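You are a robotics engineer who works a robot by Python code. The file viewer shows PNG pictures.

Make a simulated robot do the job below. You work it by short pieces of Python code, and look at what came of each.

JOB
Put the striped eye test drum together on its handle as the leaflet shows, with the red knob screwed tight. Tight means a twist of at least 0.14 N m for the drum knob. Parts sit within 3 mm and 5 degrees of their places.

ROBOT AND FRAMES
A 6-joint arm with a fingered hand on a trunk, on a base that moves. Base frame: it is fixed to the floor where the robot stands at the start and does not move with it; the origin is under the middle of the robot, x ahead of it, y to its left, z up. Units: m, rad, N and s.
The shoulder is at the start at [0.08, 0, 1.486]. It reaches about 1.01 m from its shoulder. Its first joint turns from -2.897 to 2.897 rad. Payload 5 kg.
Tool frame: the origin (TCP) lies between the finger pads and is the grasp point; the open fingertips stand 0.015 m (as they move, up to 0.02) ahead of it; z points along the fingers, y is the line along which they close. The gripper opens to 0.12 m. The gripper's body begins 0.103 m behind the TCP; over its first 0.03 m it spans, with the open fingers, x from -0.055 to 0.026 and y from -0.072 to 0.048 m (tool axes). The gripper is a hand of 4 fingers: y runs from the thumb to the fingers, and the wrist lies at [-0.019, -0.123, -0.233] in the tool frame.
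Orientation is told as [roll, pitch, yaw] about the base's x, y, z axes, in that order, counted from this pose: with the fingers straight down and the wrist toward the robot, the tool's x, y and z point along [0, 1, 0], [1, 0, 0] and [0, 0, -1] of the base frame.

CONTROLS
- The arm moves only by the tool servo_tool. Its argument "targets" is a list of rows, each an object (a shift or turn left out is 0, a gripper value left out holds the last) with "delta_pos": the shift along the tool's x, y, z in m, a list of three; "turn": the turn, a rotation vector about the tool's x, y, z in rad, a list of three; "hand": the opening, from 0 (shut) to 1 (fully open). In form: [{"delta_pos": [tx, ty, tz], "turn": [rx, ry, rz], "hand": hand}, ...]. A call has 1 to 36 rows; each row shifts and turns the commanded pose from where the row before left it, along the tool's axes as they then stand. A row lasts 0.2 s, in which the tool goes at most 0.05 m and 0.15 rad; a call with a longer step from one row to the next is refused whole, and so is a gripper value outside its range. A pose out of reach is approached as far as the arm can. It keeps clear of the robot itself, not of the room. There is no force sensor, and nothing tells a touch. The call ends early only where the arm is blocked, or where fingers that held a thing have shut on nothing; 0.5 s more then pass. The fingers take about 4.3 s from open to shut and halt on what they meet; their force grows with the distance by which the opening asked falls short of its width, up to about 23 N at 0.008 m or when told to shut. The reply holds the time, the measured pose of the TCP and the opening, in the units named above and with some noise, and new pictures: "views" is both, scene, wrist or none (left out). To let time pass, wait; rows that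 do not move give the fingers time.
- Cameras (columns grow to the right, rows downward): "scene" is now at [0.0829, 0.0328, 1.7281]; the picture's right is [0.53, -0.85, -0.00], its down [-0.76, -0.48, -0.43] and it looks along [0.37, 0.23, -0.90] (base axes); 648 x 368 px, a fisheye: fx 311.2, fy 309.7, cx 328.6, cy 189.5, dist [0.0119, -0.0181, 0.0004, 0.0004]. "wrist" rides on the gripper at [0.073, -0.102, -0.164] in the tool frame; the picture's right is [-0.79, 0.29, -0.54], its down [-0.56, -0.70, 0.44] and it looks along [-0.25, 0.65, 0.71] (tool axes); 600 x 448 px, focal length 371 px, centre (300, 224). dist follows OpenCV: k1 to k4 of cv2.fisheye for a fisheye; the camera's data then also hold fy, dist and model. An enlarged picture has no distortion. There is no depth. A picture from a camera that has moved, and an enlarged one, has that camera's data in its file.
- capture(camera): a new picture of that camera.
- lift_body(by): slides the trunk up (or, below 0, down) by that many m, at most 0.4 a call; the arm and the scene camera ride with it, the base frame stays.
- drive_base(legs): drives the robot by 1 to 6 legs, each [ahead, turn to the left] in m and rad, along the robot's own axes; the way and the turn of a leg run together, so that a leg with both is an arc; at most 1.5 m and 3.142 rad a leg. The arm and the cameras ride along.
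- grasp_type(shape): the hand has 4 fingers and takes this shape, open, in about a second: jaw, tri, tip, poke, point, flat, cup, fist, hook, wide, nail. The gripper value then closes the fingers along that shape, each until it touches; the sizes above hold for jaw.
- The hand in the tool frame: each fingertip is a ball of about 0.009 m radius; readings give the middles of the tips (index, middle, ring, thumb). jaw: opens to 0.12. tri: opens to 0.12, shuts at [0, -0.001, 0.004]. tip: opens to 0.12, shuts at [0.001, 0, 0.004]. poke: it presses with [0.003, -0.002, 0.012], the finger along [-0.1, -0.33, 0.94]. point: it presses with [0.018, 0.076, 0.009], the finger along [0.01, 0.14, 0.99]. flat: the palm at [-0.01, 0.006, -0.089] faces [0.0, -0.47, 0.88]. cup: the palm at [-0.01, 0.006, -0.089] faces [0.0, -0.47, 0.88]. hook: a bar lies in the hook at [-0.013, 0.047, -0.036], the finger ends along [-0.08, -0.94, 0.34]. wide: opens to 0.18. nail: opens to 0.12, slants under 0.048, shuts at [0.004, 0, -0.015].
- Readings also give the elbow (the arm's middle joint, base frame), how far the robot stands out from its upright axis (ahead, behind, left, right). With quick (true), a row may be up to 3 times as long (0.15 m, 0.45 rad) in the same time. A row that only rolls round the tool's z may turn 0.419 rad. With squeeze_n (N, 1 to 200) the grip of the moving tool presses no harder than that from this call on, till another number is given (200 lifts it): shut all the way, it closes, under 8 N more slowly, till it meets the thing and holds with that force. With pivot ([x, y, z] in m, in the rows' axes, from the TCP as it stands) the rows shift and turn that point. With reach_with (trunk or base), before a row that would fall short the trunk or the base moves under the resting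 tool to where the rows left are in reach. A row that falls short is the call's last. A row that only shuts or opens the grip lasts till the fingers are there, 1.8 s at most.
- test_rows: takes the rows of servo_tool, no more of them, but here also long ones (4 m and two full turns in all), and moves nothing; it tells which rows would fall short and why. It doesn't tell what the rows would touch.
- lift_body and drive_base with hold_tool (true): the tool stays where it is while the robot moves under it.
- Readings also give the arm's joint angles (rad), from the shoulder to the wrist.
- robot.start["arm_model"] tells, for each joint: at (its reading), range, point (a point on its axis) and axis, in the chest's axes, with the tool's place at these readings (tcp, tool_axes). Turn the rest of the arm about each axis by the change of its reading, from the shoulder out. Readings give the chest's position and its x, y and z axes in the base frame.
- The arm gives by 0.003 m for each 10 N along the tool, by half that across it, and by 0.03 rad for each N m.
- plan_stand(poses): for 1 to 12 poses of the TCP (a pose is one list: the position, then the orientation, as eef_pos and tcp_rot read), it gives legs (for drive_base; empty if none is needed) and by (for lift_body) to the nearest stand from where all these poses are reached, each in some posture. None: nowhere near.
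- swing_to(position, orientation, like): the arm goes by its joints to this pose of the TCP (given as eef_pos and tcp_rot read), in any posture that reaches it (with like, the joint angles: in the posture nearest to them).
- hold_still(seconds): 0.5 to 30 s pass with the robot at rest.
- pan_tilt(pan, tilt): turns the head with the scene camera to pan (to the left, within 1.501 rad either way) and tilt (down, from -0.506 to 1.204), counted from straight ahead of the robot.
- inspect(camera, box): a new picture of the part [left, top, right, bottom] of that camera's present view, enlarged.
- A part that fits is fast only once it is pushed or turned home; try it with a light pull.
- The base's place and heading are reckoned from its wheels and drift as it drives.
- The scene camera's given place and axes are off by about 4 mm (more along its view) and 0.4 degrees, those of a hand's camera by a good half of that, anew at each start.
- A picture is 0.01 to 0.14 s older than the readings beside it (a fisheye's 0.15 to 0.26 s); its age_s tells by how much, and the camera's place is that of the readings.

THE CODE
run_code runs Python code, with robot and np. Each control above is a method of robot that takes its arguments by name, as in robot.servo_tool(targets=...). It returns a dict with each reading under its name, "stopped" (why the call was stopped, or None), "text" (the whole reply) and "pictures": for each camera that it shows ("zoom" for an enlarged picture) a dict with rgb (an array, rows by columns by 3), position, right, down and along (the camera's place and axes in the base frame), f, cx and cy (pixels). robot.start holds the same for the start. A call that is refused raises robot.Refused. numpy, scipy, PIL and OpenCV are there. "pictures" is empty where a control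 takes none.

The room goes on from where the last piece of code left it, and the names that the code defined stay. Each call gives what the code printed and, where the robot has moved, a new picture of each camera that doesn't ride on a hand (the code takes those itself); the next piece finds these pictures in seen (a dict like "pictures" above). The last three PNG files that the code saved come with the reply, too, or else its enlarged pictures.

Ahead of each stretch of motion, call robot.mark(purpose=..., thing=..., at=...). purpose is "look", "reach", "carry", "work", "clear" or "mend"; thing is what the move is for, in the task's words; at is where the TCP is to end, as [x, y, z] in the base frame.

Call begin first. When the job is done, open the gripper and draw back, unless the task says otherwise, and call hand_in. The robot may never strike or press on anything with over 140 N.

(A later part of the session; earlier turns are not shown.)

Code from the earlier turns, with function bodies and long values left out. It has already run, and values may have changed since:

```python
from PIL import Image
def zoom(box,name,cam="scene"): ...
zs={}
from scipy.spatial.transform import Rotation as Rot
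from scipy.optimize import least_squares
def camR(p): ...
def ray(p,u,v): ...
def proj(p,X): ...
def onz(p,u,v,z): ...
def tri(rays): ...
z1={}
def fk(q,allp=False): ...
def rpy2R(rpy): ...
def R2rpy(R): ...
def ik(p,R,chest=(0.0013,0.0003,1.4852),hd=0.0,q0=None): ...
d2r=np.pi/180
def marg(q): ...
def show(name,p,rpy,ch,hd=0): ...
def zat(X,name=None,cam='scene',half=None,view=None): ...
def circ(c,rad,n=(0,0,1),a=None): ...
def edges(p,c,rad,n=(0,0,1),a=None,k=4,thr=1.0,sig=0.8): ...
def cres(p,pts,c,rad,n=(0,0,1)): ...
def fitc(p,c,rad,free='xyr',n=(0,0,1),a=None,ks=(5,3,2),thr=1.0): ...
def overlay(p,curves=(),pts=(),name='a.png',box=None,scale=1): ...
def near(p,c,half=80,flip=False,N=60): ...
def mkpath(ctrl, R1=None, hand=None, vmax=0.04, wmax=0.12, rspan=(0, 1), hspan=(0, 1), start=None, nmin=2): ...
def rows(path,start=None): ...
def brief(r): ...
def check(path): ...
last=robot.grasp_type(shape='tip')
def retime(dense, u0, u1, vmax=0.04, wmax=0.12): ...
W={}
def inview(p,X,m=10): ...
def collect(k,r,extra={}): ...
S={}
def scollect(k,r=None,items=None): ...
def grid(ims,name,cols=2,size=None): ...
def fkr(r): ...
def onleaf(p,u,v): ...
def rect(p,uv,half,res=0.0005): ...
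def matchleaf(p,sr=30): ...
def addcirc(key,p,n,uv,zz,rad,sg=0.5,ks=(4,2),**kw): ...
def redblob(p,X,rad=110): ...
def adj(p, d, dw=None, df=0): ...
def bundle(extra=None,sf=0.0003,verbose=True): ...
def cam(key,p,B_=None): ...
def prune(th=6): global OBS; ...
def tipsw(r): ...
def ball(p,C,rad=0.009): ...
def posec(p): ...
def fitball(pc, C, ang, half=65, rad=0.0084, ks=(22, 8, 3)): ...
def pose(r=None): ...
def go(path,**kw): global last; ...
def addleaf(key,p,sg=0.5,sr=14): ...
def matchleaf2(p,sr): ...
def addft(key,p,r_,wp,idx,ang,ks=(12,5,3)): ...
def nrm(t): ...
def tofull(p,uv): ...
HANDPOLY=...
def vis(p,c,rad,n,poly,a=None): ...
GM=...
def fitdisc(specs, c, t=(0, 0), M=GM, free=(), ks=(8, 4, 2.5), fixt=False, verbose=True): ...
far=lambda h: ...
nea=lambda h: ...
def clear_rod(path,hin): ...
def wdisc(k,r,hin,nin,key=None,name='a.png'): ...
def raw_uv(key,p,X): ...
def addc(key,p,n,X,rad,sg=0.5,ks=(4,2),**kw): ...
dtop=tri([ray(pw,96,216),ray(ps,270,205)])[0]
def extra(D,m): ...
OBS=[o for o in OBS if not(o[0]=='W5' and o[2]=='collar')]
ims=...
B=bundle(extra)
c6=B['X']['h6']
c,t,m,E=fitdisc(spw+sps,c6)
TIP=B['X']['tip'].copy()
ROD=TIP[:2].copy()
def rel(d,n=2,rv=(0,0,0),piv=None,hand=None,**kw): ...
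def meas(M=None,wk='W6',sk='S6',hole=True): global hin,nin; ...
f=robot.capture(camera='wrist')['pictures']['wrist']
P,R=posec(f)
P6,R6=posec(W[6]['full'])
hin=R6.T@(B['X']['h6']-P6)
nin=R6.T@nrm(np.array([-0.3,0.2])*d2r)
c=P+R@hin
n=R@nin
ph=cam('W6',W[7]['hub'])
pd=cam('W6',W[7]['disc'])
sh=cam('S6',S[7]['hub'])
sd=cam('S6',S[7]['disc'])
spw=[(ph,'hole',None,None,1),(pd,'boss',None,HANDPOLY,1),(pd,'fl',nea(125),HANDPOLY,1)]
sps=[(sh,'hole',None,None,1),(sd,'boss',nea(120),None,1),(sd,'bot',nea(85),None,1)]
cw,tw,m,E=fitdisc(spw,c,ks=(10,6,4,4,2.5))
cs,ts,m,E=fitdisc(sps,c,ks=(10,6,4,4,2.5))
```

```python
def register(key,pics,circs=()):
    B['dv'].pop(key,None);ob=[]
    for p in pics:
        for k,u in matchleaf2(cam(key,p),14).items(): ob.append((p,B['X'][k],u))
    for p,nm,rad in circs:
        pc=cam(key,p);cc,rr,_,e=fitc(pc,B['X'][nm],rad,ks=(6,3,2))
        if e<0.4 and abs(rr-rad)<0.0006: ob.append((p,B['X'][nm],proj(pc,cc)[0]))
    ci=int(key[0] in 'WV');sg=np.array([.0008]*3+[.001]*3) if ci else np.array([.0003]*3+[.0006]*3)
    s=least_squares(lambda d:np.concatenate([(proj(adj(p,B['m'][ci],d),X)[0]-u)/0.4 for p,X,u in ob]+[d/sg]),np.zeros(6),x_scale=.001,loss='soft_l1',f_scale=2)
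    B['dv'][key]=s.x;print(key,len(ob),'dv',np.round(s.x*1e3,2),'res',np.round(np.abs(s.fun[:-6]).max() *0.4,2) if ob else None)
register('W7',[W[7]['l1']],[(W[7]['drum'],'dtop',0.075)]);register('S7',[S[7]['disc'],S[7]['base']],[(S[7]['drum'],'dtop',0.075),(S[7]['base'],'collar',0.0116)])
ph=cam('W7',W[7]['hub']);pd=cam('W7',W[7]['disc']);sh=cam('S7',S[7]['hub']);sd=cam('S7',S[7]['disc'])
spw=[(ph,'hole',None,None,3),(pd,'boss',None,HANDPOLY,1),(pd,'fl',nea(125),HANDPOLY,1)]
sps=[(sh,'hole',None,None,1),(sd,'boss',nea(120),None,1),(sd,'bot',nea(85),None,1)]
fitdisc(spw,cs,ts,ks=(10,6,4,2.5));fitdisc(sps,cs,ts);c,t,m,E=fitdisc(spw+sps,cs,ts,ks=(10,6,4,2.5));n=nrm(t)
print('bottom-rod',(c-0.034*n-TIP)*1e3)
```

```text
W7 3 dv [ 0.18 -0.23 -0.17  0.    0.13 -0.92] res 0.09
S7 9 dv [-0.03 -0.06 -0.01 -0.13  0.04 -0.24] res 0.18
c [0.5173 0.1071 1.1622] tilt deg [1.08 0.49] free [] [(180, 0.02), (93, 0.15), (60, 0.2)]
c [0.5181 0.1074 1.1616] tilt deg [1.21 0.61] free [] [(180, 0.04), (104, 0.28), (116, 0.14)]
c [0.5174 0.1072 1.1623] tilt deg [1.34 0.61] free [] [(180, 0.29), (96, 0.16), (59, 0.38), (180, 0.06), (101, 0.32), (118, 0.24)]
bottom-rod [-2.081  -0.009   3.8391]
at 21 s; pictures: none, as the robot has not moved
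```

```python
P,R=pose();hin=R.T@(c-P);nin=R.T@n
MC=[7]
def meas(hole=True):
    global hin,nin
    MC[0]+=1;k=MC[0];wk='W%d'%k;sk='S%d'%k
    f=robot.capture(camera='wrist')['pictures']['wrist'];P,R=posec(f);c=P+R@hin;n=R@nin
    W[k]=dict(r=last,full=f,hub=zat(c,None,'wrist',50,f),disc=zat(c-0.025*n,None,'wrist',150,f),l1=robot.inspect(camera='wrist',box=[380,300,540,448])['pictures']['zoom'],drum=zat(dtop-[0,0,0.03],None,'wrist',90,f))
    scollect(k,items=dict(disc=(c-0.015*n,36),hub=(c,27),base=([*ROD,0.90],27),drum=(dtop-[0,0,.09],38)))
    register(wk,[W[k]['l1']],[(W[k]['drum'],'dtop',0.075)]);register(sk,[S[k]['disc'],S[k]['base']],[(S[k]['drum'],'dtop',0.075)])
    ph=cam(wk,W[k]['hub']);pd=cam(wk,W[k]['disc']);sh=cam(sk,S[k]['hub']);sd=cam(sk,S[k]['disc'])
    spw=[(ph,'hole',None,None,3),(pd,'boss',None,HANDPOLY,1),(pd,'fl',nea(125),HANDPOLY,1)]
    sps=[(sh,'hole',None,None,1),(sd,'boss',nea(120),None,1),(sd,'bot',nea(85),None,1)]
    if not hole: spw[0]=(ph,'hub',None,HANDPOLY,3);sps=sps[1:]
    cw,tw,_,_=fitdisc(spw,c,n[:2]/n[2],ks=(12,6,4,4,2.5));cs,ts,_,_=fitdisc(sps,cw,tw,ks=(8,4,4,2.5))
    c=tri([ray(ph,*proj(ph,cw)[0]),ray(sh,*proj(sh,cs)[0])]);print(' tri',c);c=0.5*c[0]+0.3*cw+0.2*cs;n=nrm((tw+ts)/2)
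    print('moved in hand mm',np.round((c-P-R@hin)*1e3,2),'bottom-rod',np.round((c-0.034*n-TIP)*1e3,2),'tilt',np.round(n[:2]/d2r,2))
    hin=R.T@(c-P);nin=R.T@n
    grid([overlay(sd,[circ(c+n*GM[q][1],GM[q][0],n)[::4] for q in('boss','bot')],name=None),ph['rgb']],'a.png')
    return c,n
r=rel([0.0017,0.0,-0.0015],2,rv=np.cross(nrm(np.array([1.15,0.55])*d2r),[0,0,1]),piv=c-0.034*n)
c,n=meas()
```

```text
t 22.1 stop None pos [0.5201, 0.104, 1.1596] rpy [29.91 -1.15 35.12] w 0.0219 
  q [0.127, 0.75, 0.0, 1.332, 0.803, -1.74, -0.278] chest [-0.2019, -0.001, 1.4849] [1.0, 0.0023, -0.0004] 
  tips [[0.0008, 0.0189, 0.0047], [-0.0114, -0.0031, -0.0691], [-0.0326, -0.0051, -0.078], [0.0006, -0.023, 0.0025]]
  by cam [0.5224 0.1044 1.1591] err mm [ 1.1 -0.3  1.5] mrad [-1.1 -5.1 -1.7]
W8 3 dv [-2.1   0.58 -0.99  0.79  2.33 -0.82] res 0.14
S8 8 dv [-0.11 -0.05  0.09 -0.11 -0.03 -0.11] res 0.19
c [0.5218 0.1072 1.1596] tilt deg [ 2.24 -1.34] free [] [(78, 0.32), (59, 0.27), (69, 0.32)]
c [0.5191 0.1074 1.1615] tilt deg [-0.41  0.13] free [] [(180, 0.05), (103, 0.27), (117, 0.11)]
 tri (array([0.5225, 0.1079, 1.1583]), [0.00014501937986056277, 0.00014501937986055084])
moved in hand mm [ 2.13  1.02 -3.03] bottom-rod [2.41 1.09 0.83] tilt [ 0.91 -0.61]
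at 22 s; pictures: scene, a.png
```

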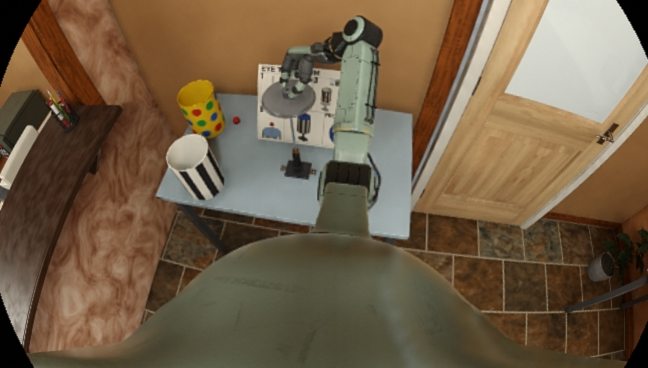

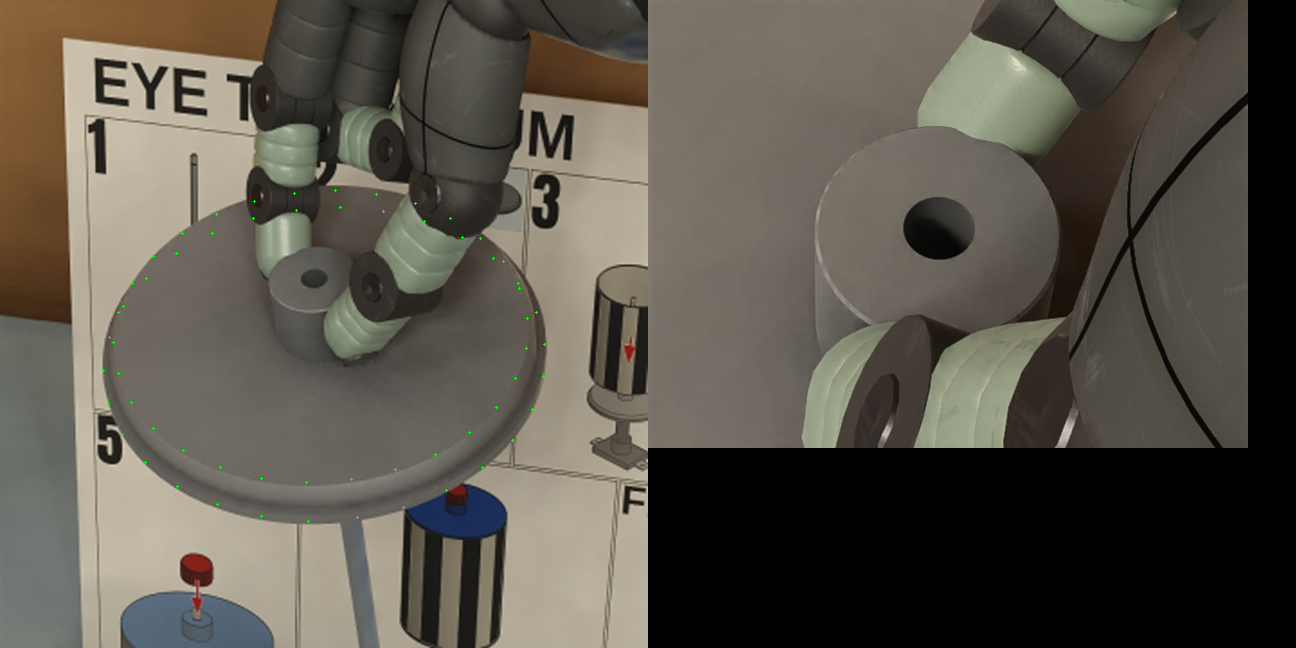

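```python
def refit(k,c,n,hole=True):
    wk='W%d'%k;sk='S%d'%k
    ph=cam(wk,W[k]['hub']);pd=cam(wk,W[k]['disc']);sh=cam(sk,S[k]['hub']);sd=cam(sk,S[k]['disc'])
    spw=[(ph,'hole',None,None,3),(pd,'boss',None,HANDPOLY,1),(pd,'fl',nea(125),HANDPOLY,1)]
    sps=[(sh,'hole',None,None,1),(sd,'boss',nea(120),None,1),(sd,'bot',nea(85),None,1)]
    cs,ts,_,_=fitdisc(sps,c,n[:2]/n[2],ks=(8,4,4,2.5))
    c0=fitc(ph,cs,0.0043,'xy',n=nrm(ts),ks=(20,10,4))[0]
    cw,tw,_,E=fitdisc(spw,c0,ts,ks=(6,4,4,4,2.5))
    X=tri([ray(ph,*proj(ph,cw)[0]),ray(sh,*proj(sh,cs)[0])]);print(' tri',X)
    overlay(pd,[circ(cw+nrm(tw)*GM[q][1],GM[q][0],nrm(tw))[::3] for q in('boss','fl','hole')],E[1:],scale=2,name='b.png')
    Rc=camR(ph);print(' in cam',np.round(Rc.T@(cw-ph['position'])*1e3,2),np.round(Rc.T@nrm(tw)/d2r,2))
    c=0.5*X[0]+0.3*cw+0.2*cs;n=nrm((tw+ts)/2);print(' bottom-rod',np.round((c-0.034*n-TIP)*1e3,2),'tilt',np.round(n[:2]/d2r,2))
    return c,n
refit(6,B['X']['h6'],nrm([0,0]));refit(7,np.array([0.5174,0.1072,1.1623]),nrm([0.02,0.01]))
c,n=refit(8,np.array([0.5191,0.1074,1.1615]),nrm([0,0]))
```

```text
c [0.5187 0.1094 1.1722] tilt deg [-0.26  0.23] free [] [(180, 0.05), (93, 0.25), (118, 0.11)]
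c [0.5178 0.1092 1.1734] tilt deg [-0.39  0.11] free [] [(180, 0.02), (94, 0.17), (61, 0.15)]
 tri (array([0.5179, 0.1093, 1.173 ]), [7.183986316275534e-05, 7.183986316263688e-05])
 in cam [ -6.38  40.67 201.23] [  3.97 -38.1  -42.61]
 bottom-rod [-0.44  2.31 14.46] tilt [-0.32  0.17]
c [0.5181 0.1074 1.1616] tilt deg [1.21 0.61] free [] [(180, 0.04), (104, 0.28), (116, 0.14)]
c [0.5173 0.1071 1.1622] tilt deg [1.08 0.48] free [] [(180, 0.02), (93, 0.14), (59, 0.19)]
 tri (array([0.5173, 0.1072, 1.1623]), [8.751042797751972e-05, 8.75104279775249e-05])
 in cam [ -6.89  40.23 201.18] [  4.54 -38.73 -41.98]
 bottom-rod [-1.88  0.03  3.67] tilt [1.15 0.54]
c [0.5191 0.1074 1.1615] tilt deg [-0.4   0.12] free [] [(180, 0.05), (102, 0.26), (117, 0.12)]
c [0.5169 0.107  1.161 ] tilt deg [-0.95 -0.62] free [] [(180, 0.02), (91, 0.12), (62, 0.21)]
 tri (array([0.5161, 0.1064, 1.1637]), [0.0006140682610461923, 0.0006140682610461117])
 in cam [ -6.49  40.63 201.27] [  4.34 -38.08 -42.59]
 bottom-rod [-1.3   0.09  3.95] tilt [-0.68 -0.25]
at 22 s; pictures: b.png
```

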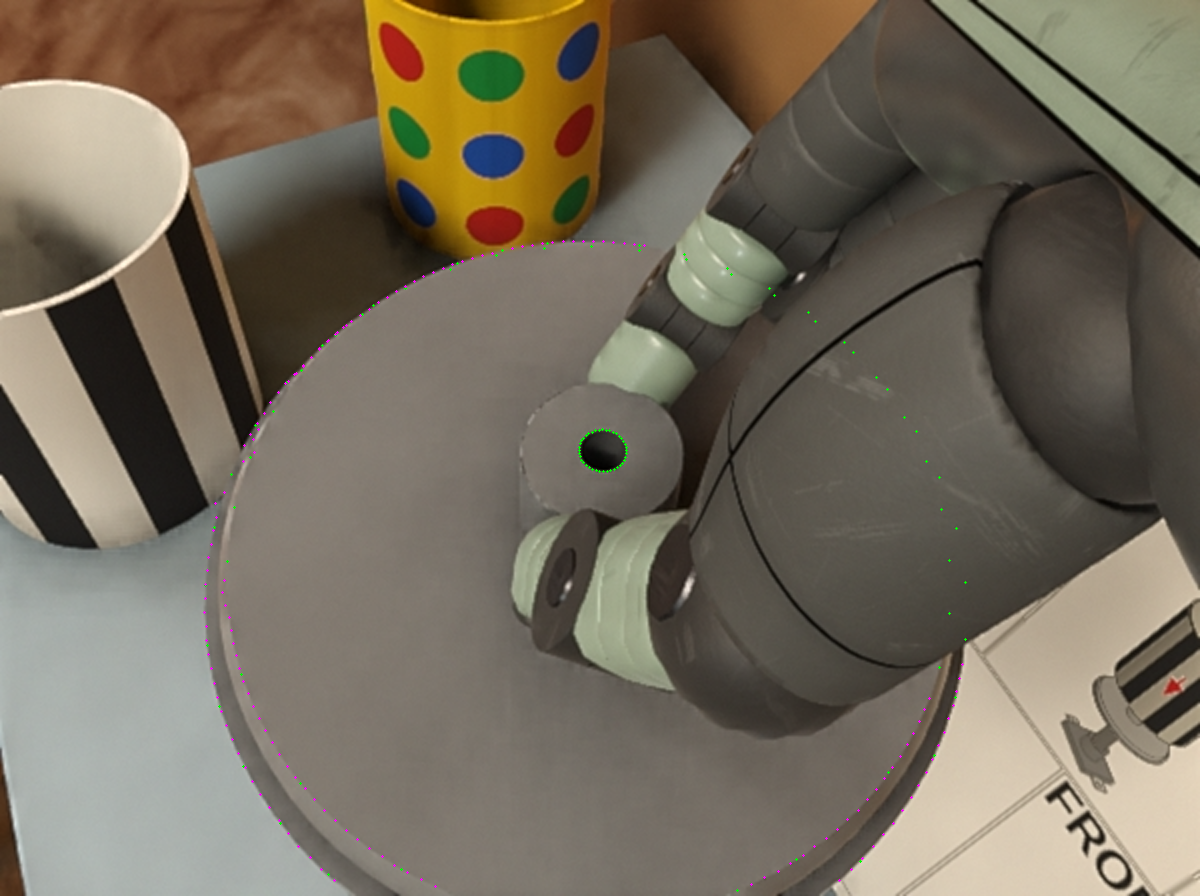

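```python
for k in [1,2,3,4,5,6,7,8]:
    r_=W[k]['r'];pf,Rf=fkr(r_);pe,Re=pose(r_);pc_,Rc_=posec(W[k]['full']);dv=B['dv'].get('W%d'%k,np.zeros(6));pa,Ra=posec(adj(W[k]['full'],np.zeros(6),dv))
    print(k,pf,'eef',np.round((pe-pf)*1e3,1),'cam',np.round((pc_-pf)*1e3,1),np.round(Rot.from_matrix(Rc_@Rf.T).as_rotvec()*1e3,1),'reg',np.round((pa-pf)*1e3,1),np.round(Rot.from_matrix(Ra@Rf.T).as_rotvec()*1e3,1))
pf,Rf=fkr(W[6]['r']);hf=Rf.T@(B['X']['h6']-pf);nf=Rf.T@nrm(np.array([-0.32,0.17])*d2r)
for k in (7,8):
    pf,Rf=fkr(W[k]['r']);print(k,pf+Rf@hf,(Rf@nf)[:2]/d2r,(pf+Rf@hf-0.034*Rf@nf-TIP)*1e3)
```

```text
1 [0.5167 0.0241 1.2371] eef [0.3 0.2 0.9] cam [ 0.4 -0.6  0.1] [-0.2 -0.5  0.4] reg [ 0.6 -0.2  0.6] [-0.4 -0.8  0.2]
2 [0.5464 0.2818 1.0695] eef [ 1.  -0.6 -0.2] cam [ 0.4  0.9 -0.1] [1.4 0.5 0. ] reg [0.6 0.3 1.2] [0.7 0.2 0.5]
3 [0.5473 0.2782 0.8349] eef [-0.9  0.4  0.7] cam [-0.1  0.4  0.6] [1.6 0.  0.9] reg [ 0.3 -0.1  0.7] [ 1.3 -0.1  0.3]
4 [0.5451 0.2769 0.7891] eef [0.5 0.5 3. ] cam [1.4 1.3 2.1] [ 2.4 -0.1 -2.1] reg [1.4 1.3 2.1] [ 2.4 -0.1 -2.1]
5 [0.5456 0.2795 1.0218] eef [-1.4 -0.6 -0.1] cam [ 0.3 -0.1  1.7] [-0.5  1.7  0.1] reg [-0.2  0.6  0.5] [0.2 2.6 0.3]
6 [0.5205 0.1066 1.1685] eef [-0.4  0.6  1.7] cam [0.8 0.7 2.3] [-0.6 -0.7 -0.3] reg [0.2 0.7 1.8] [-0.  -0.5  0.1]
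7 [0.5205 0.1037 1.1577] eef [-0.2  0.2 -0.5] cam [-0.2  1.3  1.3] [1.5 0.4 0.8] reg [0.  1.  1.1] [ 1.5  0.5 -0.1]
8 [0.5215 0.104  1.1561] eef [-1.4  0.   3.5] cam [1.  0.4 2.9] [ 1.1 -0.9  0.1] reg [-1.5  1.1  1.8] [ 1.9  1.5 -0.7]
7 [0.5179 0.1064 1.1623] [0.0971 0.2932] [-0.8228 -0.6185  3.76  ]
8 [0.5188 0.1066 1.1607] [-1.2722 -0.2172] [ 0.859  -0.0843  2.1834]
at 22 s; pictures: none, as the robot has not moved
```

```python
import time
def meas(hole=True,wait=0.4):
    global hin,nin
    time.sleep(wait)
    MC[0]+=1;k=MC[0];wk='W%d'%k;sk='S%d'%k
    f=robot.capture(camera='wrist')['pictures']['wrist'];P,R=fkr(last);c=P+R@hf;n=R@nf;print('by fk',c,n[:2]/d2r)
    W[k]=dict(r=last,full=f,hub=zat(c,None,'wrist',50,f),disc=zat(c-0.025*n,None,'wrist',150,f),l1=robot.inspect(camera='wrist',box=[380,300,540,448])['pictures']['zoom'],drum=zat(dtop-[0,0,0.03],None,'wrist',90,f))
    scollect(k,items=dict(disc=(c-0.015*n,36),hub=(c,27),base=([*ROD,0.90],27),drum=(dtop-[0,0,.09],38)))
    print([W[k][q]['position'] for q in('full','hub','disc','l1','drum')])
    register(wk,[W[k]['l1']],[(W[k]['drum'],'dtop',0.075)]);register(sk,[S[k]['disc'],S[k]['base']],[(S[k]['drum'],'dtop',0.075)])
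    grid([S[k]['disc']['rgb'],W[k]['hub']['rgb']],'a.png')
    return refit(k,c,n)
print([W[8][q]['position'] for q in('full','hub','disc','l1','drum')])
c,n=meas()
```

```text
[array([0.4469, 0.0284, 1.3351]), array([0.4469, 0.0284, 1.3351]), array([0.4469, 0.0284, 1.3351]), array([0.4469, 0.0284, 1.3351]), array([0.4469, 0.0284, 1.3351])]
by fk [0.5188 0.1066 1.1607] [-1.2722 -0.2172]
[array([0.4469, 0.0284, 1.3351]), array([0.4469, 0.0284, 1.3351]), array([0.4469, 0.0284, 1.3351]), array([0.4469, 0.0284, 1.3351]), array([0.4469, 0.0284, 1.3351])]
W9 3 dv [-2.1   0.58 -0.99  0.79  2.33 -0.82] res 0.14
S9 8 dv [-0.11 -0.05  0.09 -0.11 -0.04 -0.1 ] res 0.19
c [0.5191 0.1074 1.1615] tilt deg [-0.43  0.15] free [] [(180, 0.05), (104, 0.25), (117, 0.11)]
c [0.5169 0.107  1.161 ] tilt deg [-0.95 -0.62] free [] [(180, 0.02), (91, 0.13), (62, 0.21)]
 tri (array([0.5161, 0.1064, 1.1637]), [0.0006146010672121283, 0.0006146010672120023])
 in cam [ -6.5   40.64 201.27] [  4.33 -38.08 -42.59]
 bottom-rod [-1.3   0.08  3.95] tilt [-0.69 -0.23]
at 22 s; pictures: a.png, b.png
```

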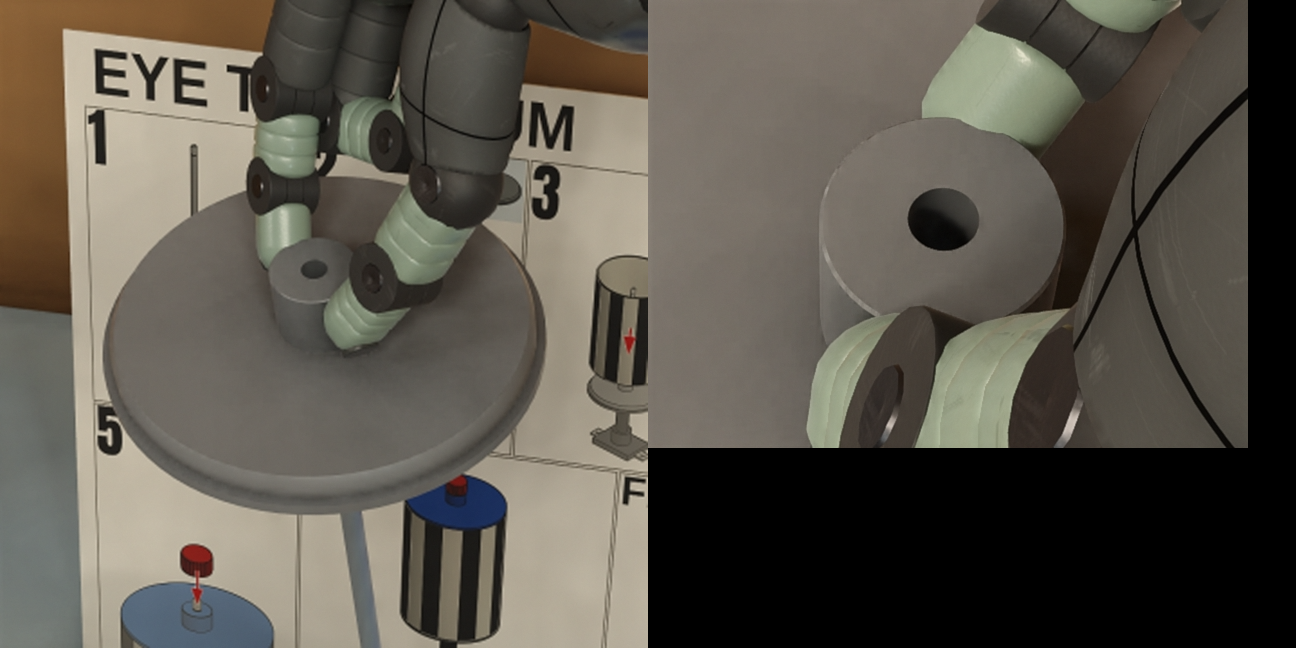

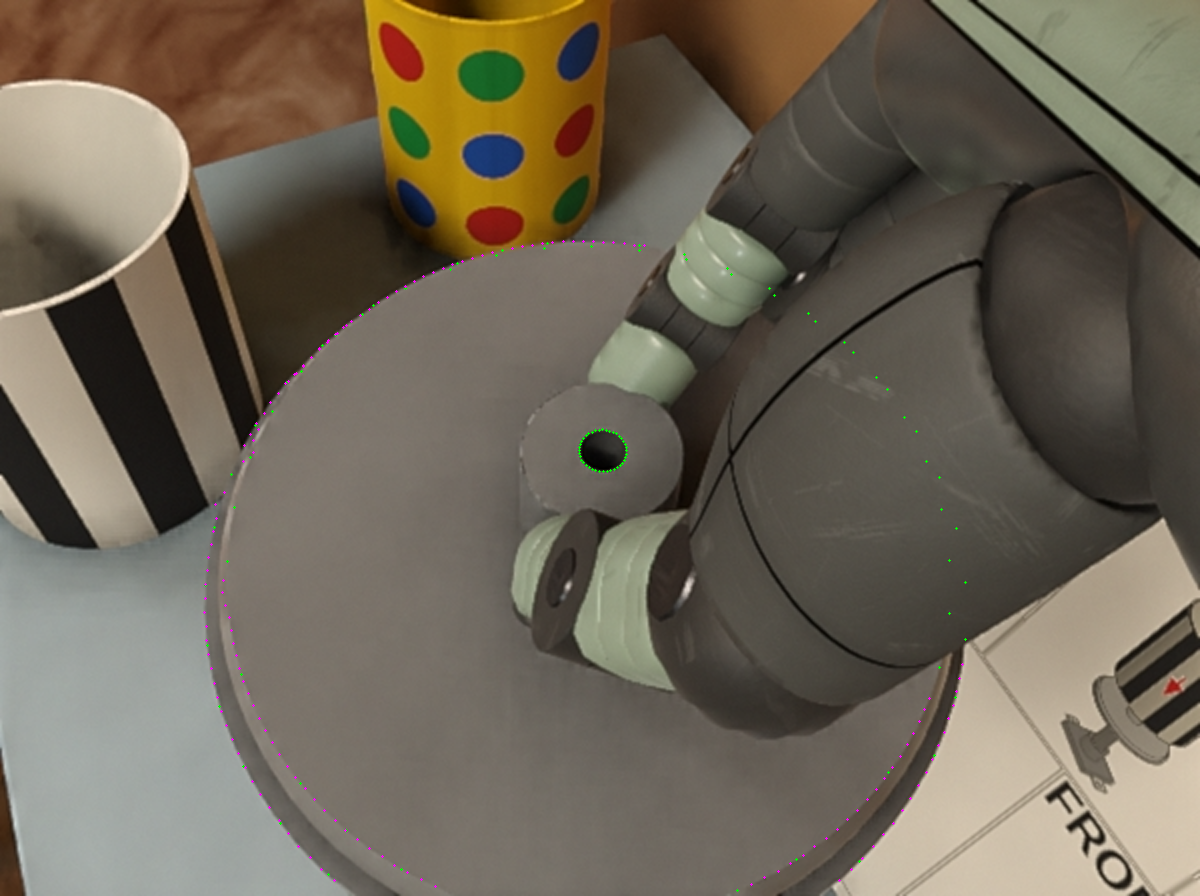

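```python
def pose(r=None):
    if r is not None: return np.array(r['eef_pos'],float), rpy2R(r['tcp_rot'])
    P,R=fkr(last);U,_,Vt=np.linalg.svd(R);return P+[0.0002,0.0004,0.0011],U@Vt
def rel(d,n=2,rv=(0,0,0),piv=None,hand=None,rest=2,**kw):
    P,R=pose();piv=P if piv is None else piv;pth=[]
    k=np.arange(n)+.5;vv=np.minimum(1,np.minimum(k,n-k)/1.5);u=np.cumsum(vv)/vv.sum()
    for a in list(u)+[1]*rest:
        Q=Rot.from_rotvec(np.array(rv)*a).as_matrix();pth.append((piv+Q@(P-piv)+np.array(d)*a,Q@R,hand))
    return go(pth,**kw)
r=rel([-0.0002,0,-0.011],5,rv=np.cross(nrm(np.array([-1.05,-0.3])*d2r),[0,0,1]),piv=TIP+[0,0,0.002])
c,n=meas(wait=0)
```

```text
t 23.5 stop None pos [0.521, 0.1053, 1.1467] rpy [30.48 -0.4  35.12] w 0.0219 
  q [0.126, 0.75, 0.0, 1.3, 0.799, -1.73, -0.29] chest [-0.202, -0.0009, 1.4849] [1.0, 0.0023, -0.0003] 
  tips [[0.0008, 0.0189, 0.0047], [-0.0114, -0.0031, -0.0691], [-0.0326, -0.0051, -0.078], [0.0006, -0.023, 0.0025]]
  by cam [0.5224 0.1046 1.1467] err mm [0.3 0.  0.5] mrad [ 5.  -1.7  0.9]
by fk [0.5195 0.1068 1.1502] [-0.3212 -0.2046]
[array([0.4505, 0.0287, 1.325 ]), array([0.4505, 0.0287, 1.325 ]), array([0.4505, 0.0287, 1.325 ]), array([0.4505, 0.0287, 1.325 ]), array([0.4505, 0.0287, 1.325 ])]
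W10 3 dv [-0.67  1.16 -0.06  0.76  0.39  0.79] res 0.13
S10 9 dv [-0.17 -0.11  0.1  -0.14  0.06 -0.35] res 1.79
c [0.5201 0.1076 1.1496] tilt deg [-0.26 -0.03] free [] [(180, 0.06), (96, 0.23), (118, 0.13)]
c [0.5191 0.1076 1.1505] tilt deg [-0.32  0.16] free [] [(180, 0.02), (91, 0.14), (61, 0.17)]
 tri (array([0.5189, 0.1074, 1.1507]), [9.597856035313044e-05, 9.597856035317203e-05])
 in cam [ -6.58  40.69 201.29] [  3.72 -38.38 -42.38]
 bottom-rod [ 0.72  0.65 -8.05] tilt [-0.29  0.06]
at 24 s; pictures: scene, a.png, b.png
```

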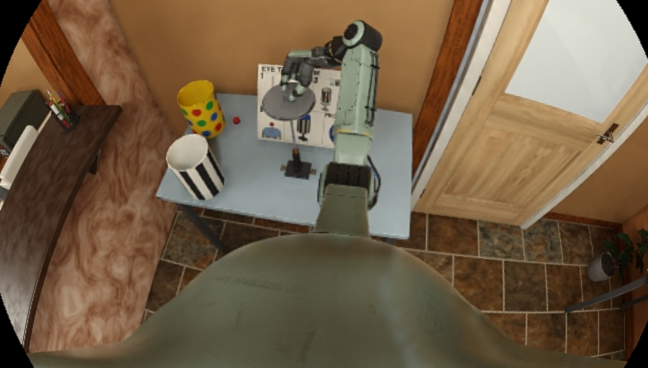

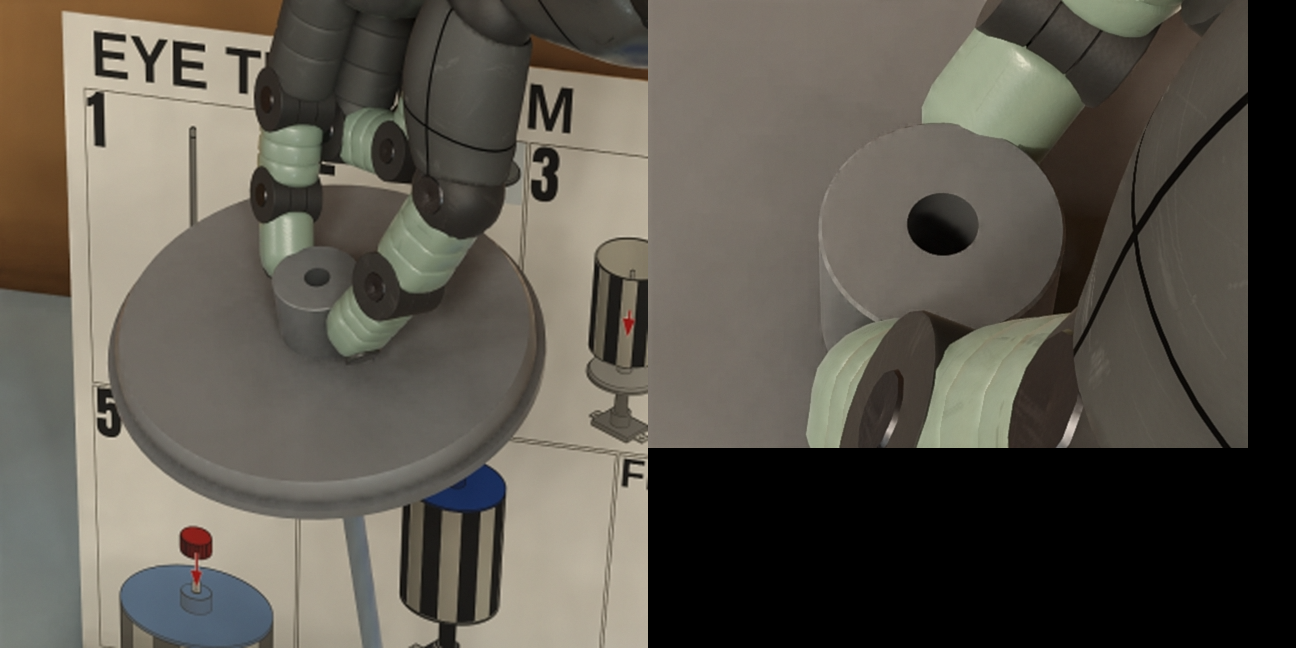

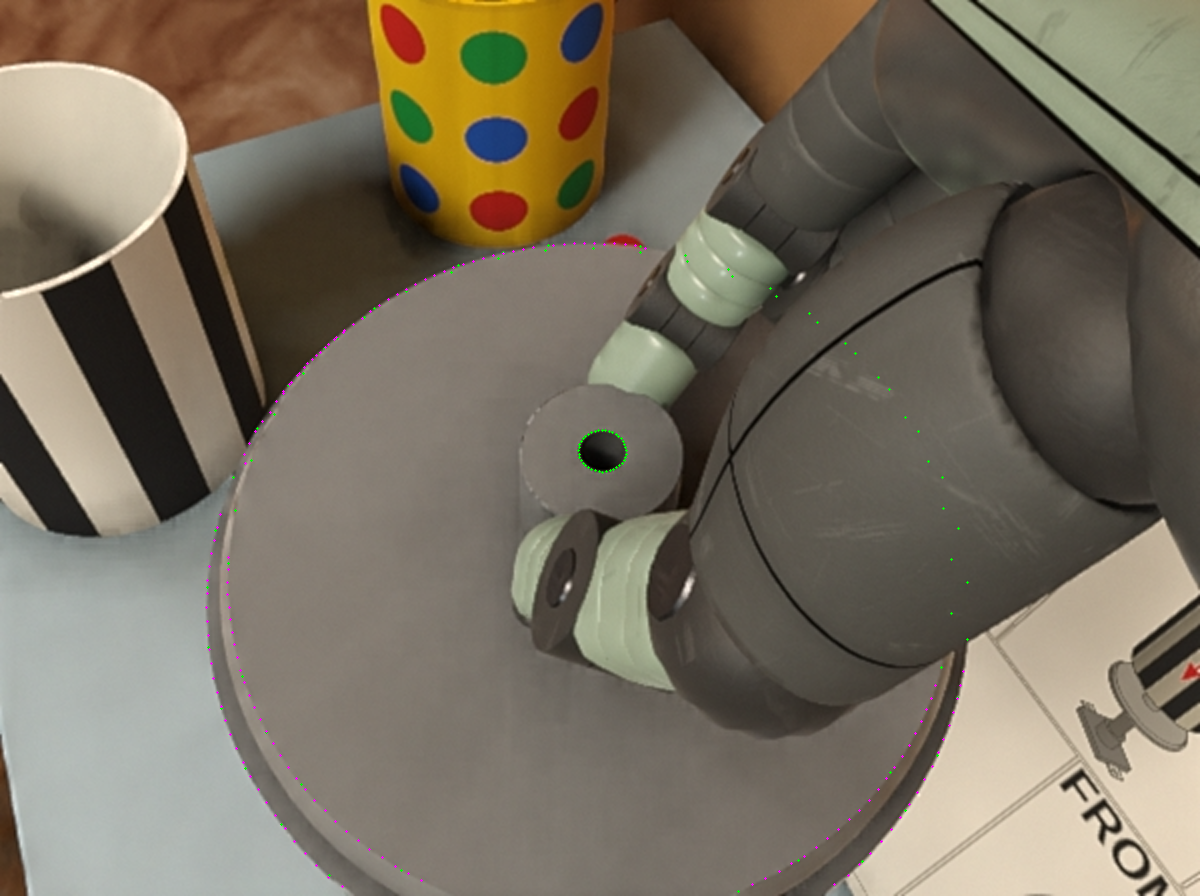

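```python
r=rel([-0.0003,0,-0.07],7,rest=1)
def snap(X,half=36,wh=100,name='a.png'):
    f=robot.capture(camera='wrist')['pictures']['wrist'];sv=robot.capture(camera='scene')['pictures']['scene']
    a=zat(X,half=half,view=sv);b=zat(X,None,'wrist',wh,f);grid([a['rgb'],b['rgb']],name);return a,b
P,R=fkr(last);c=P+R@hf;print(c);a,b=snap(c,wh=150)
def sdisc(a,c):
    sd=cam('S10',a);return fitdisc([(sd,'hub',None,None,1),(sd,'boss',nea(120),None,1),(sd,'bot',nea(85),None,1)],c+[0.0008,0.0003,-0.0008],ks=(8,4,4,2.5))
_=sdisc(a,c)
```

```text
t 25.4 stop None pos [0.5219, 0.1045, 1.0771] rpy [30.54 -0.4  35.18] w 0.0215 
  q [0.126, 0.695, 0.0, 1.19, 0.787, -1.614, -0.407] chest [-0.2022, -0.0011, 1.4849] [1.0, 0.0024, -0.0002] 
  tips [[0.0008, 0.0189, 0.0047], [-0.0114, -0.0031, -0.0691], [-0.0326, -0.0051, -0.078], [0.0004, -0.0226, 0.0038]]
  by cam [0.5226 0.1045 1.0763] err mm [ 0.5 -0.1 -0.4] mrad [ 0.4  0.6 -0.7]
[0.5198 0.1067 1.0797]
c [0.5206 0.1076 1.0785] tilt deg [0.15 0.19] free [] [(139, 0.68), (93, 0.5), (116, 0.13)]
at 25 s; pictures: scene, a.png
```

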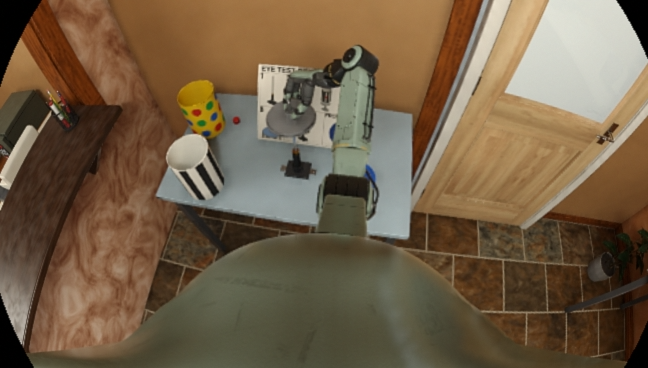

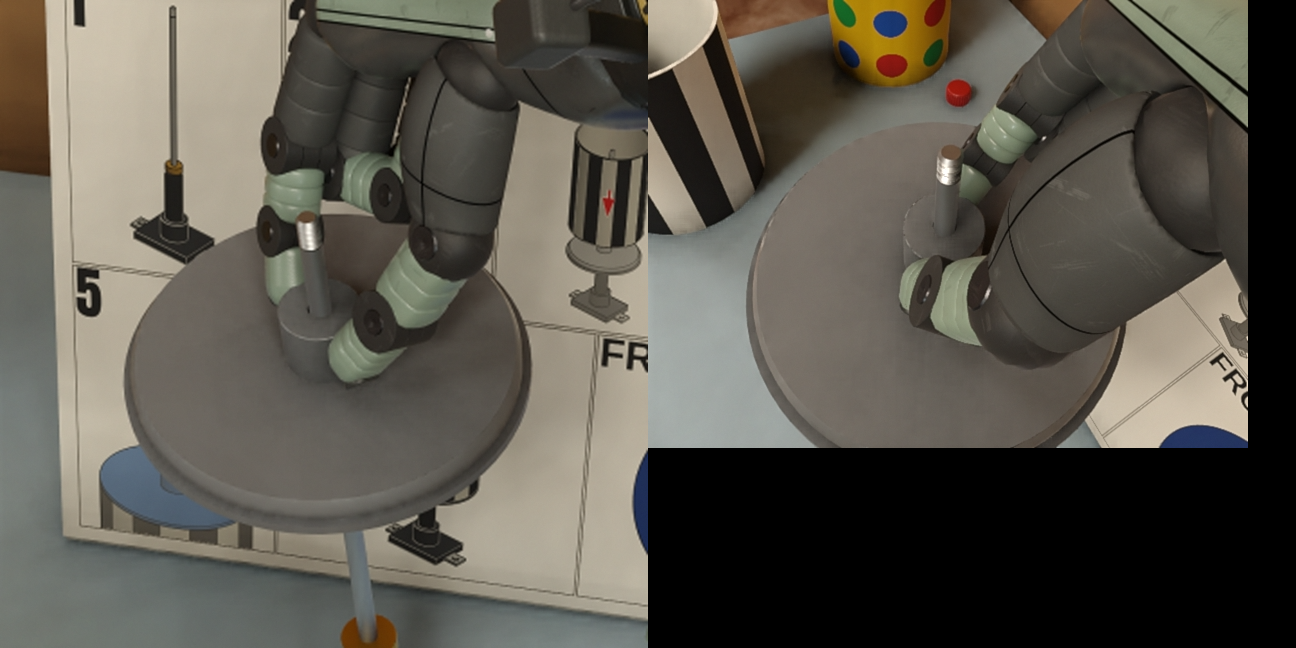

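```python
W[11]=dict(r=last,full=robot.capture(camera='wrist')['pictures']['wrist']);W[11]['tip']=zat(TIP,None,'wrist',50,W[11]['full'])
P,R=pose()
pth=mkpath([P+[-0.0008,0,-0.153]],vmax=0.02)+[(P+[-0.0008,0,-z_],R,None) for z_ in(0.1565,0.159,0.1605,0.1605)];check(pth)
r=go(pth)
P,R=fkr(last);c=P+R@hf;print(c);a,b=snap(c,wh=150);_=sdisc(a,c)
Image.fromarray(robot.capture(camera='wrist')['pictures']['wrist']['rgb']).save('b.png')
```

```text
rows 15 maxerr 0.0000 minmarg 0.40 maxdq 0.08 q end [ 0.13  0.72  0.    0.67  0.83 -1.27 -0.76]
t 28.7 stop None pos [0.5213, 0.1045, 0.918] rpy [30.54 -0.4  35.18] w 0.022 
  q [0.126, 0.719, 0.0, 0.672, 0.834, -1.271, -0.768] chest [-0.2021, -0.0011, 1.4849] [1.0, 0.0023, -0.0002] 
  tips [[0.0008, 0.0189, 0.0047], [-0.0106, -0.0026, -0.0688], [-0.0326, -0.0051, -0.078], [0.0004, -0.023, 0.0029]]
  by cam [0.5215 0.1045 0.9161] err mm [-0.3 -0.   0.4] mrad [-0.6 -0.4  2. ]
[0.5187 0.1067 0.9196]
c [0.5206 0.1076 0.9166] tilt deg [-0.15  0.24] free [] [(144, 0.49), (96, 0.39), (120, 0.22)]
at 29 s; pictures: scene, a.png, b.png
```

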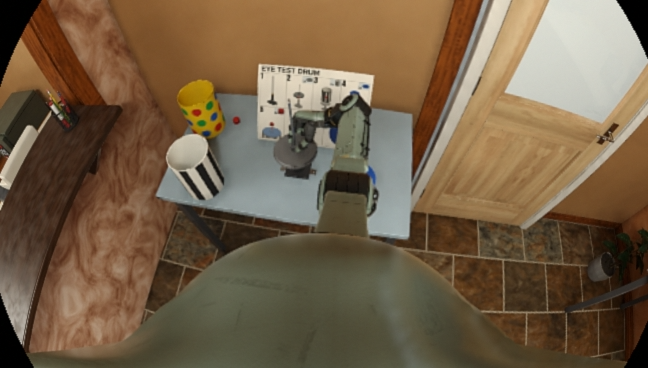

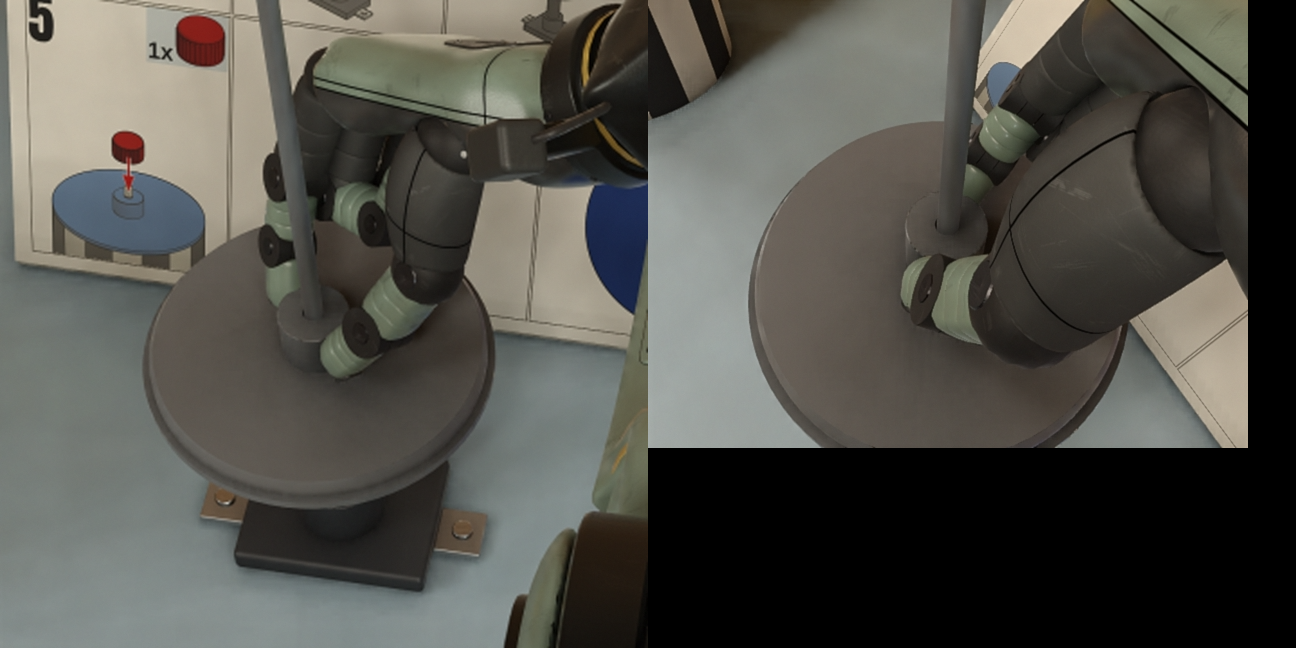

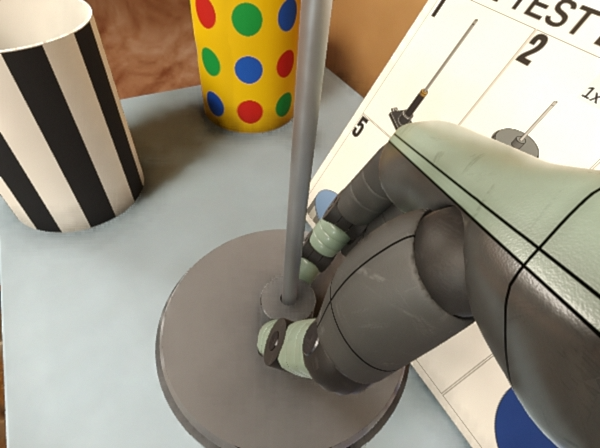

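```python
def wfit(b,c,key='Wx'):
    pd=cam(key,b);cw,tw,_,_=fitdisc([(pd,'hub',None,HANDPOLY,1),(pd,'boss',None,HANDPOLY,1),(pd,'fl',nea(125),HANDPOLY,1)],c,ks=(8,4,4,4,2.5));print(' in cam',np.round(camR(pd).T@(cw-pd['position'])*1e3,2));return cw
wfit(b,c)
robot.mark(purpose="work", thing="grey disc", at=[0.5215,0.1045,0.913])
r=rel([0,0,-0.003],2,rest=1)
P,R=fkr(last);c2=P+R@hf;print(c2);a,b=snap(c,wh=150);_=sdisc(a,c);wfit(b,c)
```

```text
c [0.5198 0.1073 0.9201] tilt deg [-0.01 -0.28] free [] [(122, 0.67), (87, 0.21), (65, 0.18)]
 in cam [ -6.35  40.59 201.44]
t 29.4 stop None pos [0.5214, 0.1051, 0.9157] rpy [30.6  -0.57 35.18] w 0.0224 
  q [0.126, 0.724, 0.0, 0.658, 0.838, -1.265, -0.775] chest [-0.2019, -0.0011, 1.4864] [1.0, 0.0023, 0.0003] 
  tips [[0.0008, 0.0189, 0.0047], [-0.0106, -0.0026, -0.0688], [-0.0326, -0.0051, -0.078], [0.0001, -0.0232, 0.0029]]
  by cam [0.5226 0.1047 0.9169] err mm [1.1 0.3 3.8] mrad [ 1.9 -0.7 -0.3]
[0.5197 0.107  0.9203]
c [0.5205 0.1077 0.9167] tilt deg [-0.1   0.32] free [] [(146, 0.45), (103, 0.44), (120, 0.24)]
c [0.5182 0.1066 0.9201] tilt deg [-0.11 -0.16] free [] [(126, 0.52), (93, 0.25), (64, 0.15)]
 in cam [ -6.59  39.96 200.92]
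at 29 s; pictures: scene, a.png
```

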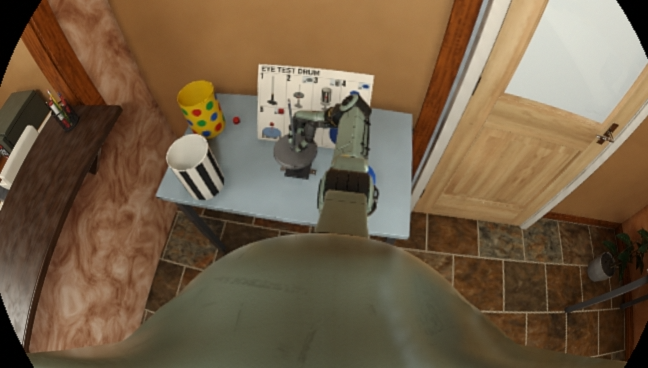

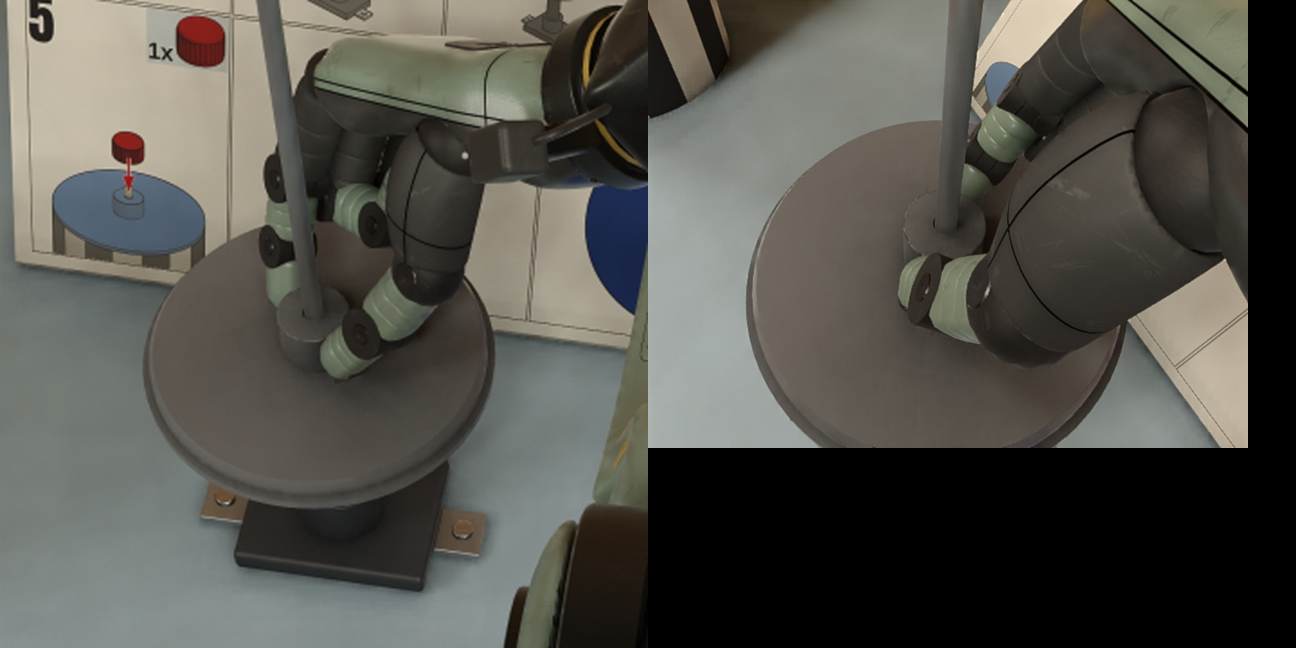

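```python
DT=B['X']['dtop'].copy()
P,R=pose()
robot.mark(purpose="clear", thing="grey disc", at=[0.53,0.09,1.17])
Rd=rpy2R(np.array([0,0,35])*d2r)
pth=mkpath([P+[0.025,-0.035,0.15],P+[0.03,-0.045,0.36],[0.52,0.10,1.27],[DT[0],DT[1]-0.02,1.24],DT+[0,0,0.075]],Rd,rspan=(0.42,0.92))
n_=len(pth);pth=[(P+[0,0,0.003],R,0.5)]+[(p_+[0,0,0.003*(1-i/n_)],Q,0.5+0.5*max(0,(i/(n_-1)-0.3)/0.7)) for i,(p_,Q,_) in enumerate(pth)]
HP=np.array([[x,y,z_] for x in(-0.06,-0.015,0.029) for y in(-0.07,-0.03,0.01,0.05) for z_ in(-0.155,-0.12,-0.085)]+[[x,y,z_] for x in(-0.045,-0.02,0.0) for y in(-0.01,0.02,0.05) for z_ in(-0.065,-0.04)]+[[x,y,z_] for x in(-0.01,0.012) for y in(-0.06,-0.03,0.03,0.06) for z_ in(-0.05,-0.02,0.013)]+[[0.073,-0.102,-0.164]])
def rodclear(path):
    out=[]
    for p_,Q,_ in path:
        X=p_+HP@Q.T;out.append(np.hypot(np.linalg.norm(X[:,:2]-ROD,axis=1),np.maximum(X[:,2]-1.128,0)).min()-0.004)
    return np.round(out,3)
print(rodclear(pth));check(pth)
for p_,Q,h in pth: print(p_,np.round(R2rpy(Q)/d2r),round(h,2))
```

```text
[0.021 0.023 0.024 0.024 0.026 0.027 0.026 0.024 0.04  0.063 0.088 0.112 0.136 0.161 0.176 0.194 0.214 0.234 0.253 0.265 0.269 0.27 ]
rows 22 maxerr 0.0000 minmarg 0.20 maxdq 0.11 q end [-0.64  0.69  0.    1.21 -0.02 -1.25  0.03]
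[0.5226 0.1047 0.9199] [31. -0. 35.] 0.5
[0.5238 0.103  0.9275] [31. -0. 35.] 0.5
[0.5272 0.0982 0.9504] [31. -0. 35.] 0.5
[0.532  0.0914 0.989 ] [31. -0. 35.] 0.5
[0.5356 0.0864 1.0279] [31. -0. 35.] 0.5
[0.5381 0.0834 1.0671] [31. -0. 35.] 0.5
[0.5392 0.0837 1.1066] [31. -0. 35.] 0.5
[0.5385 0.0891 1.1456] [31. -0. 35.] 0.5
[0.535  0.1034 1.182 ] [31. -0. 35.] 0.54
[0.5284 0.1298 1.2101] [31. -0. 35.] 0.57
[0.5198 0.1653 1.2247] [27. -0. 35.] 0.61
[0.5111 0.2037 1.228 ] [24. -0. 35.] 0.64
[0.5028 0.2422 1.2238] [21. -0. 35.] 0.68
[0.4951 0.2799 1.2144] [17. -0. 35.] 0.71
[0.488  0.3163 1.2007] [14. -0. 35.] 0.75
[0.4815 0.3512 1.1829] [11. -0. 35.] 0.79
[0.4758 0.3837 1.161 ] [ 8. -0. 35.] 0.82
[0.4709 0.4129 1.1346] [ 4. -0. 35.] 0.86
[0.4672 0.4368 1.1032] [ 1. -0. 35.] 0.89
[0.465  0.4532 1.0672] [-0.  0. 35.] 0.93
[0.4645 0.4585 1.044 ] [-0.  0. 35.] 0.96
[0.4645 0.4595 1.036 ] [-0.  0. 35.] 1.0
at 29 s; pictures: none, as the robot has not moved
```

```python
pth=[(P,R,0.5)]+pth[1:]
r=go(pth)
robot.mark(purpose="reach", thing="striped drum", at=[DT[0],DT[1],DT[2]-0.028])
last=robot.grasp_type(shape='wide');brief(last)
f=robot.capture(camera='wrist')['pictures']['wrist'];W[12]=dict(r=last,full=f)
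pc=cam('W12',f);P,R=pose()
overlay(pc,[circ(DT,0.075)]+[ball(pc,P+R@np.array(t)) for t in last['fingertips']],scale=2)
sv=robot.capture(camera='scene')['pictures']['scene'];a=zat([*ROD,0.92],'b.png',view=sv);zat(P+[0,0,0.05],'c.png',view=sv,half=70);
```

```text
t 36.1 stop None pos [0.4645, 0.4595, 1.0297] rpy [-0.11  0.52 35.18] w 0.1089 
  q [-0.641, 0.689, 0.0, 1.192, -0.019, -1.244, 0.031] chest [-0.2014, -0.0007, 1.4863] [1.0, 0.0024, -0.0001] 
  tips [[0.0001, 0.0679, 0.0034], [-0.0115, -0.0039, -0.0566], [-0.033, -0.0075, -0.0651], [-0.0003, -0.0698, 0.002]]
  by cam [0.4657 0.46   1.0305] err mm [ 1.2  0.5 -5.5] mrad [-4.9  7.1  1.8]
t 37.1 stop None pos [0.4645, 0.4595, 1.0298] rpy [ 0.11  0.52 35.18] w 0.1789 
  q [-0.641, 0.689, 0.0, 1.192, -0.017, -1.244, 0.03] chest [-0.2014, -0.0007, 1.4863] [1.0, 0.0023, -0.0001] 
  tips [[0.0085, 0.0982, -0.019], [-0.0144, 0.0949, -0.0158], [-0.0377, 0.0931, -0.0197], [0.0016, -0.1001, -0.0179]]
at 37 s; pictures: scene, a.png, b.png, c.png
```

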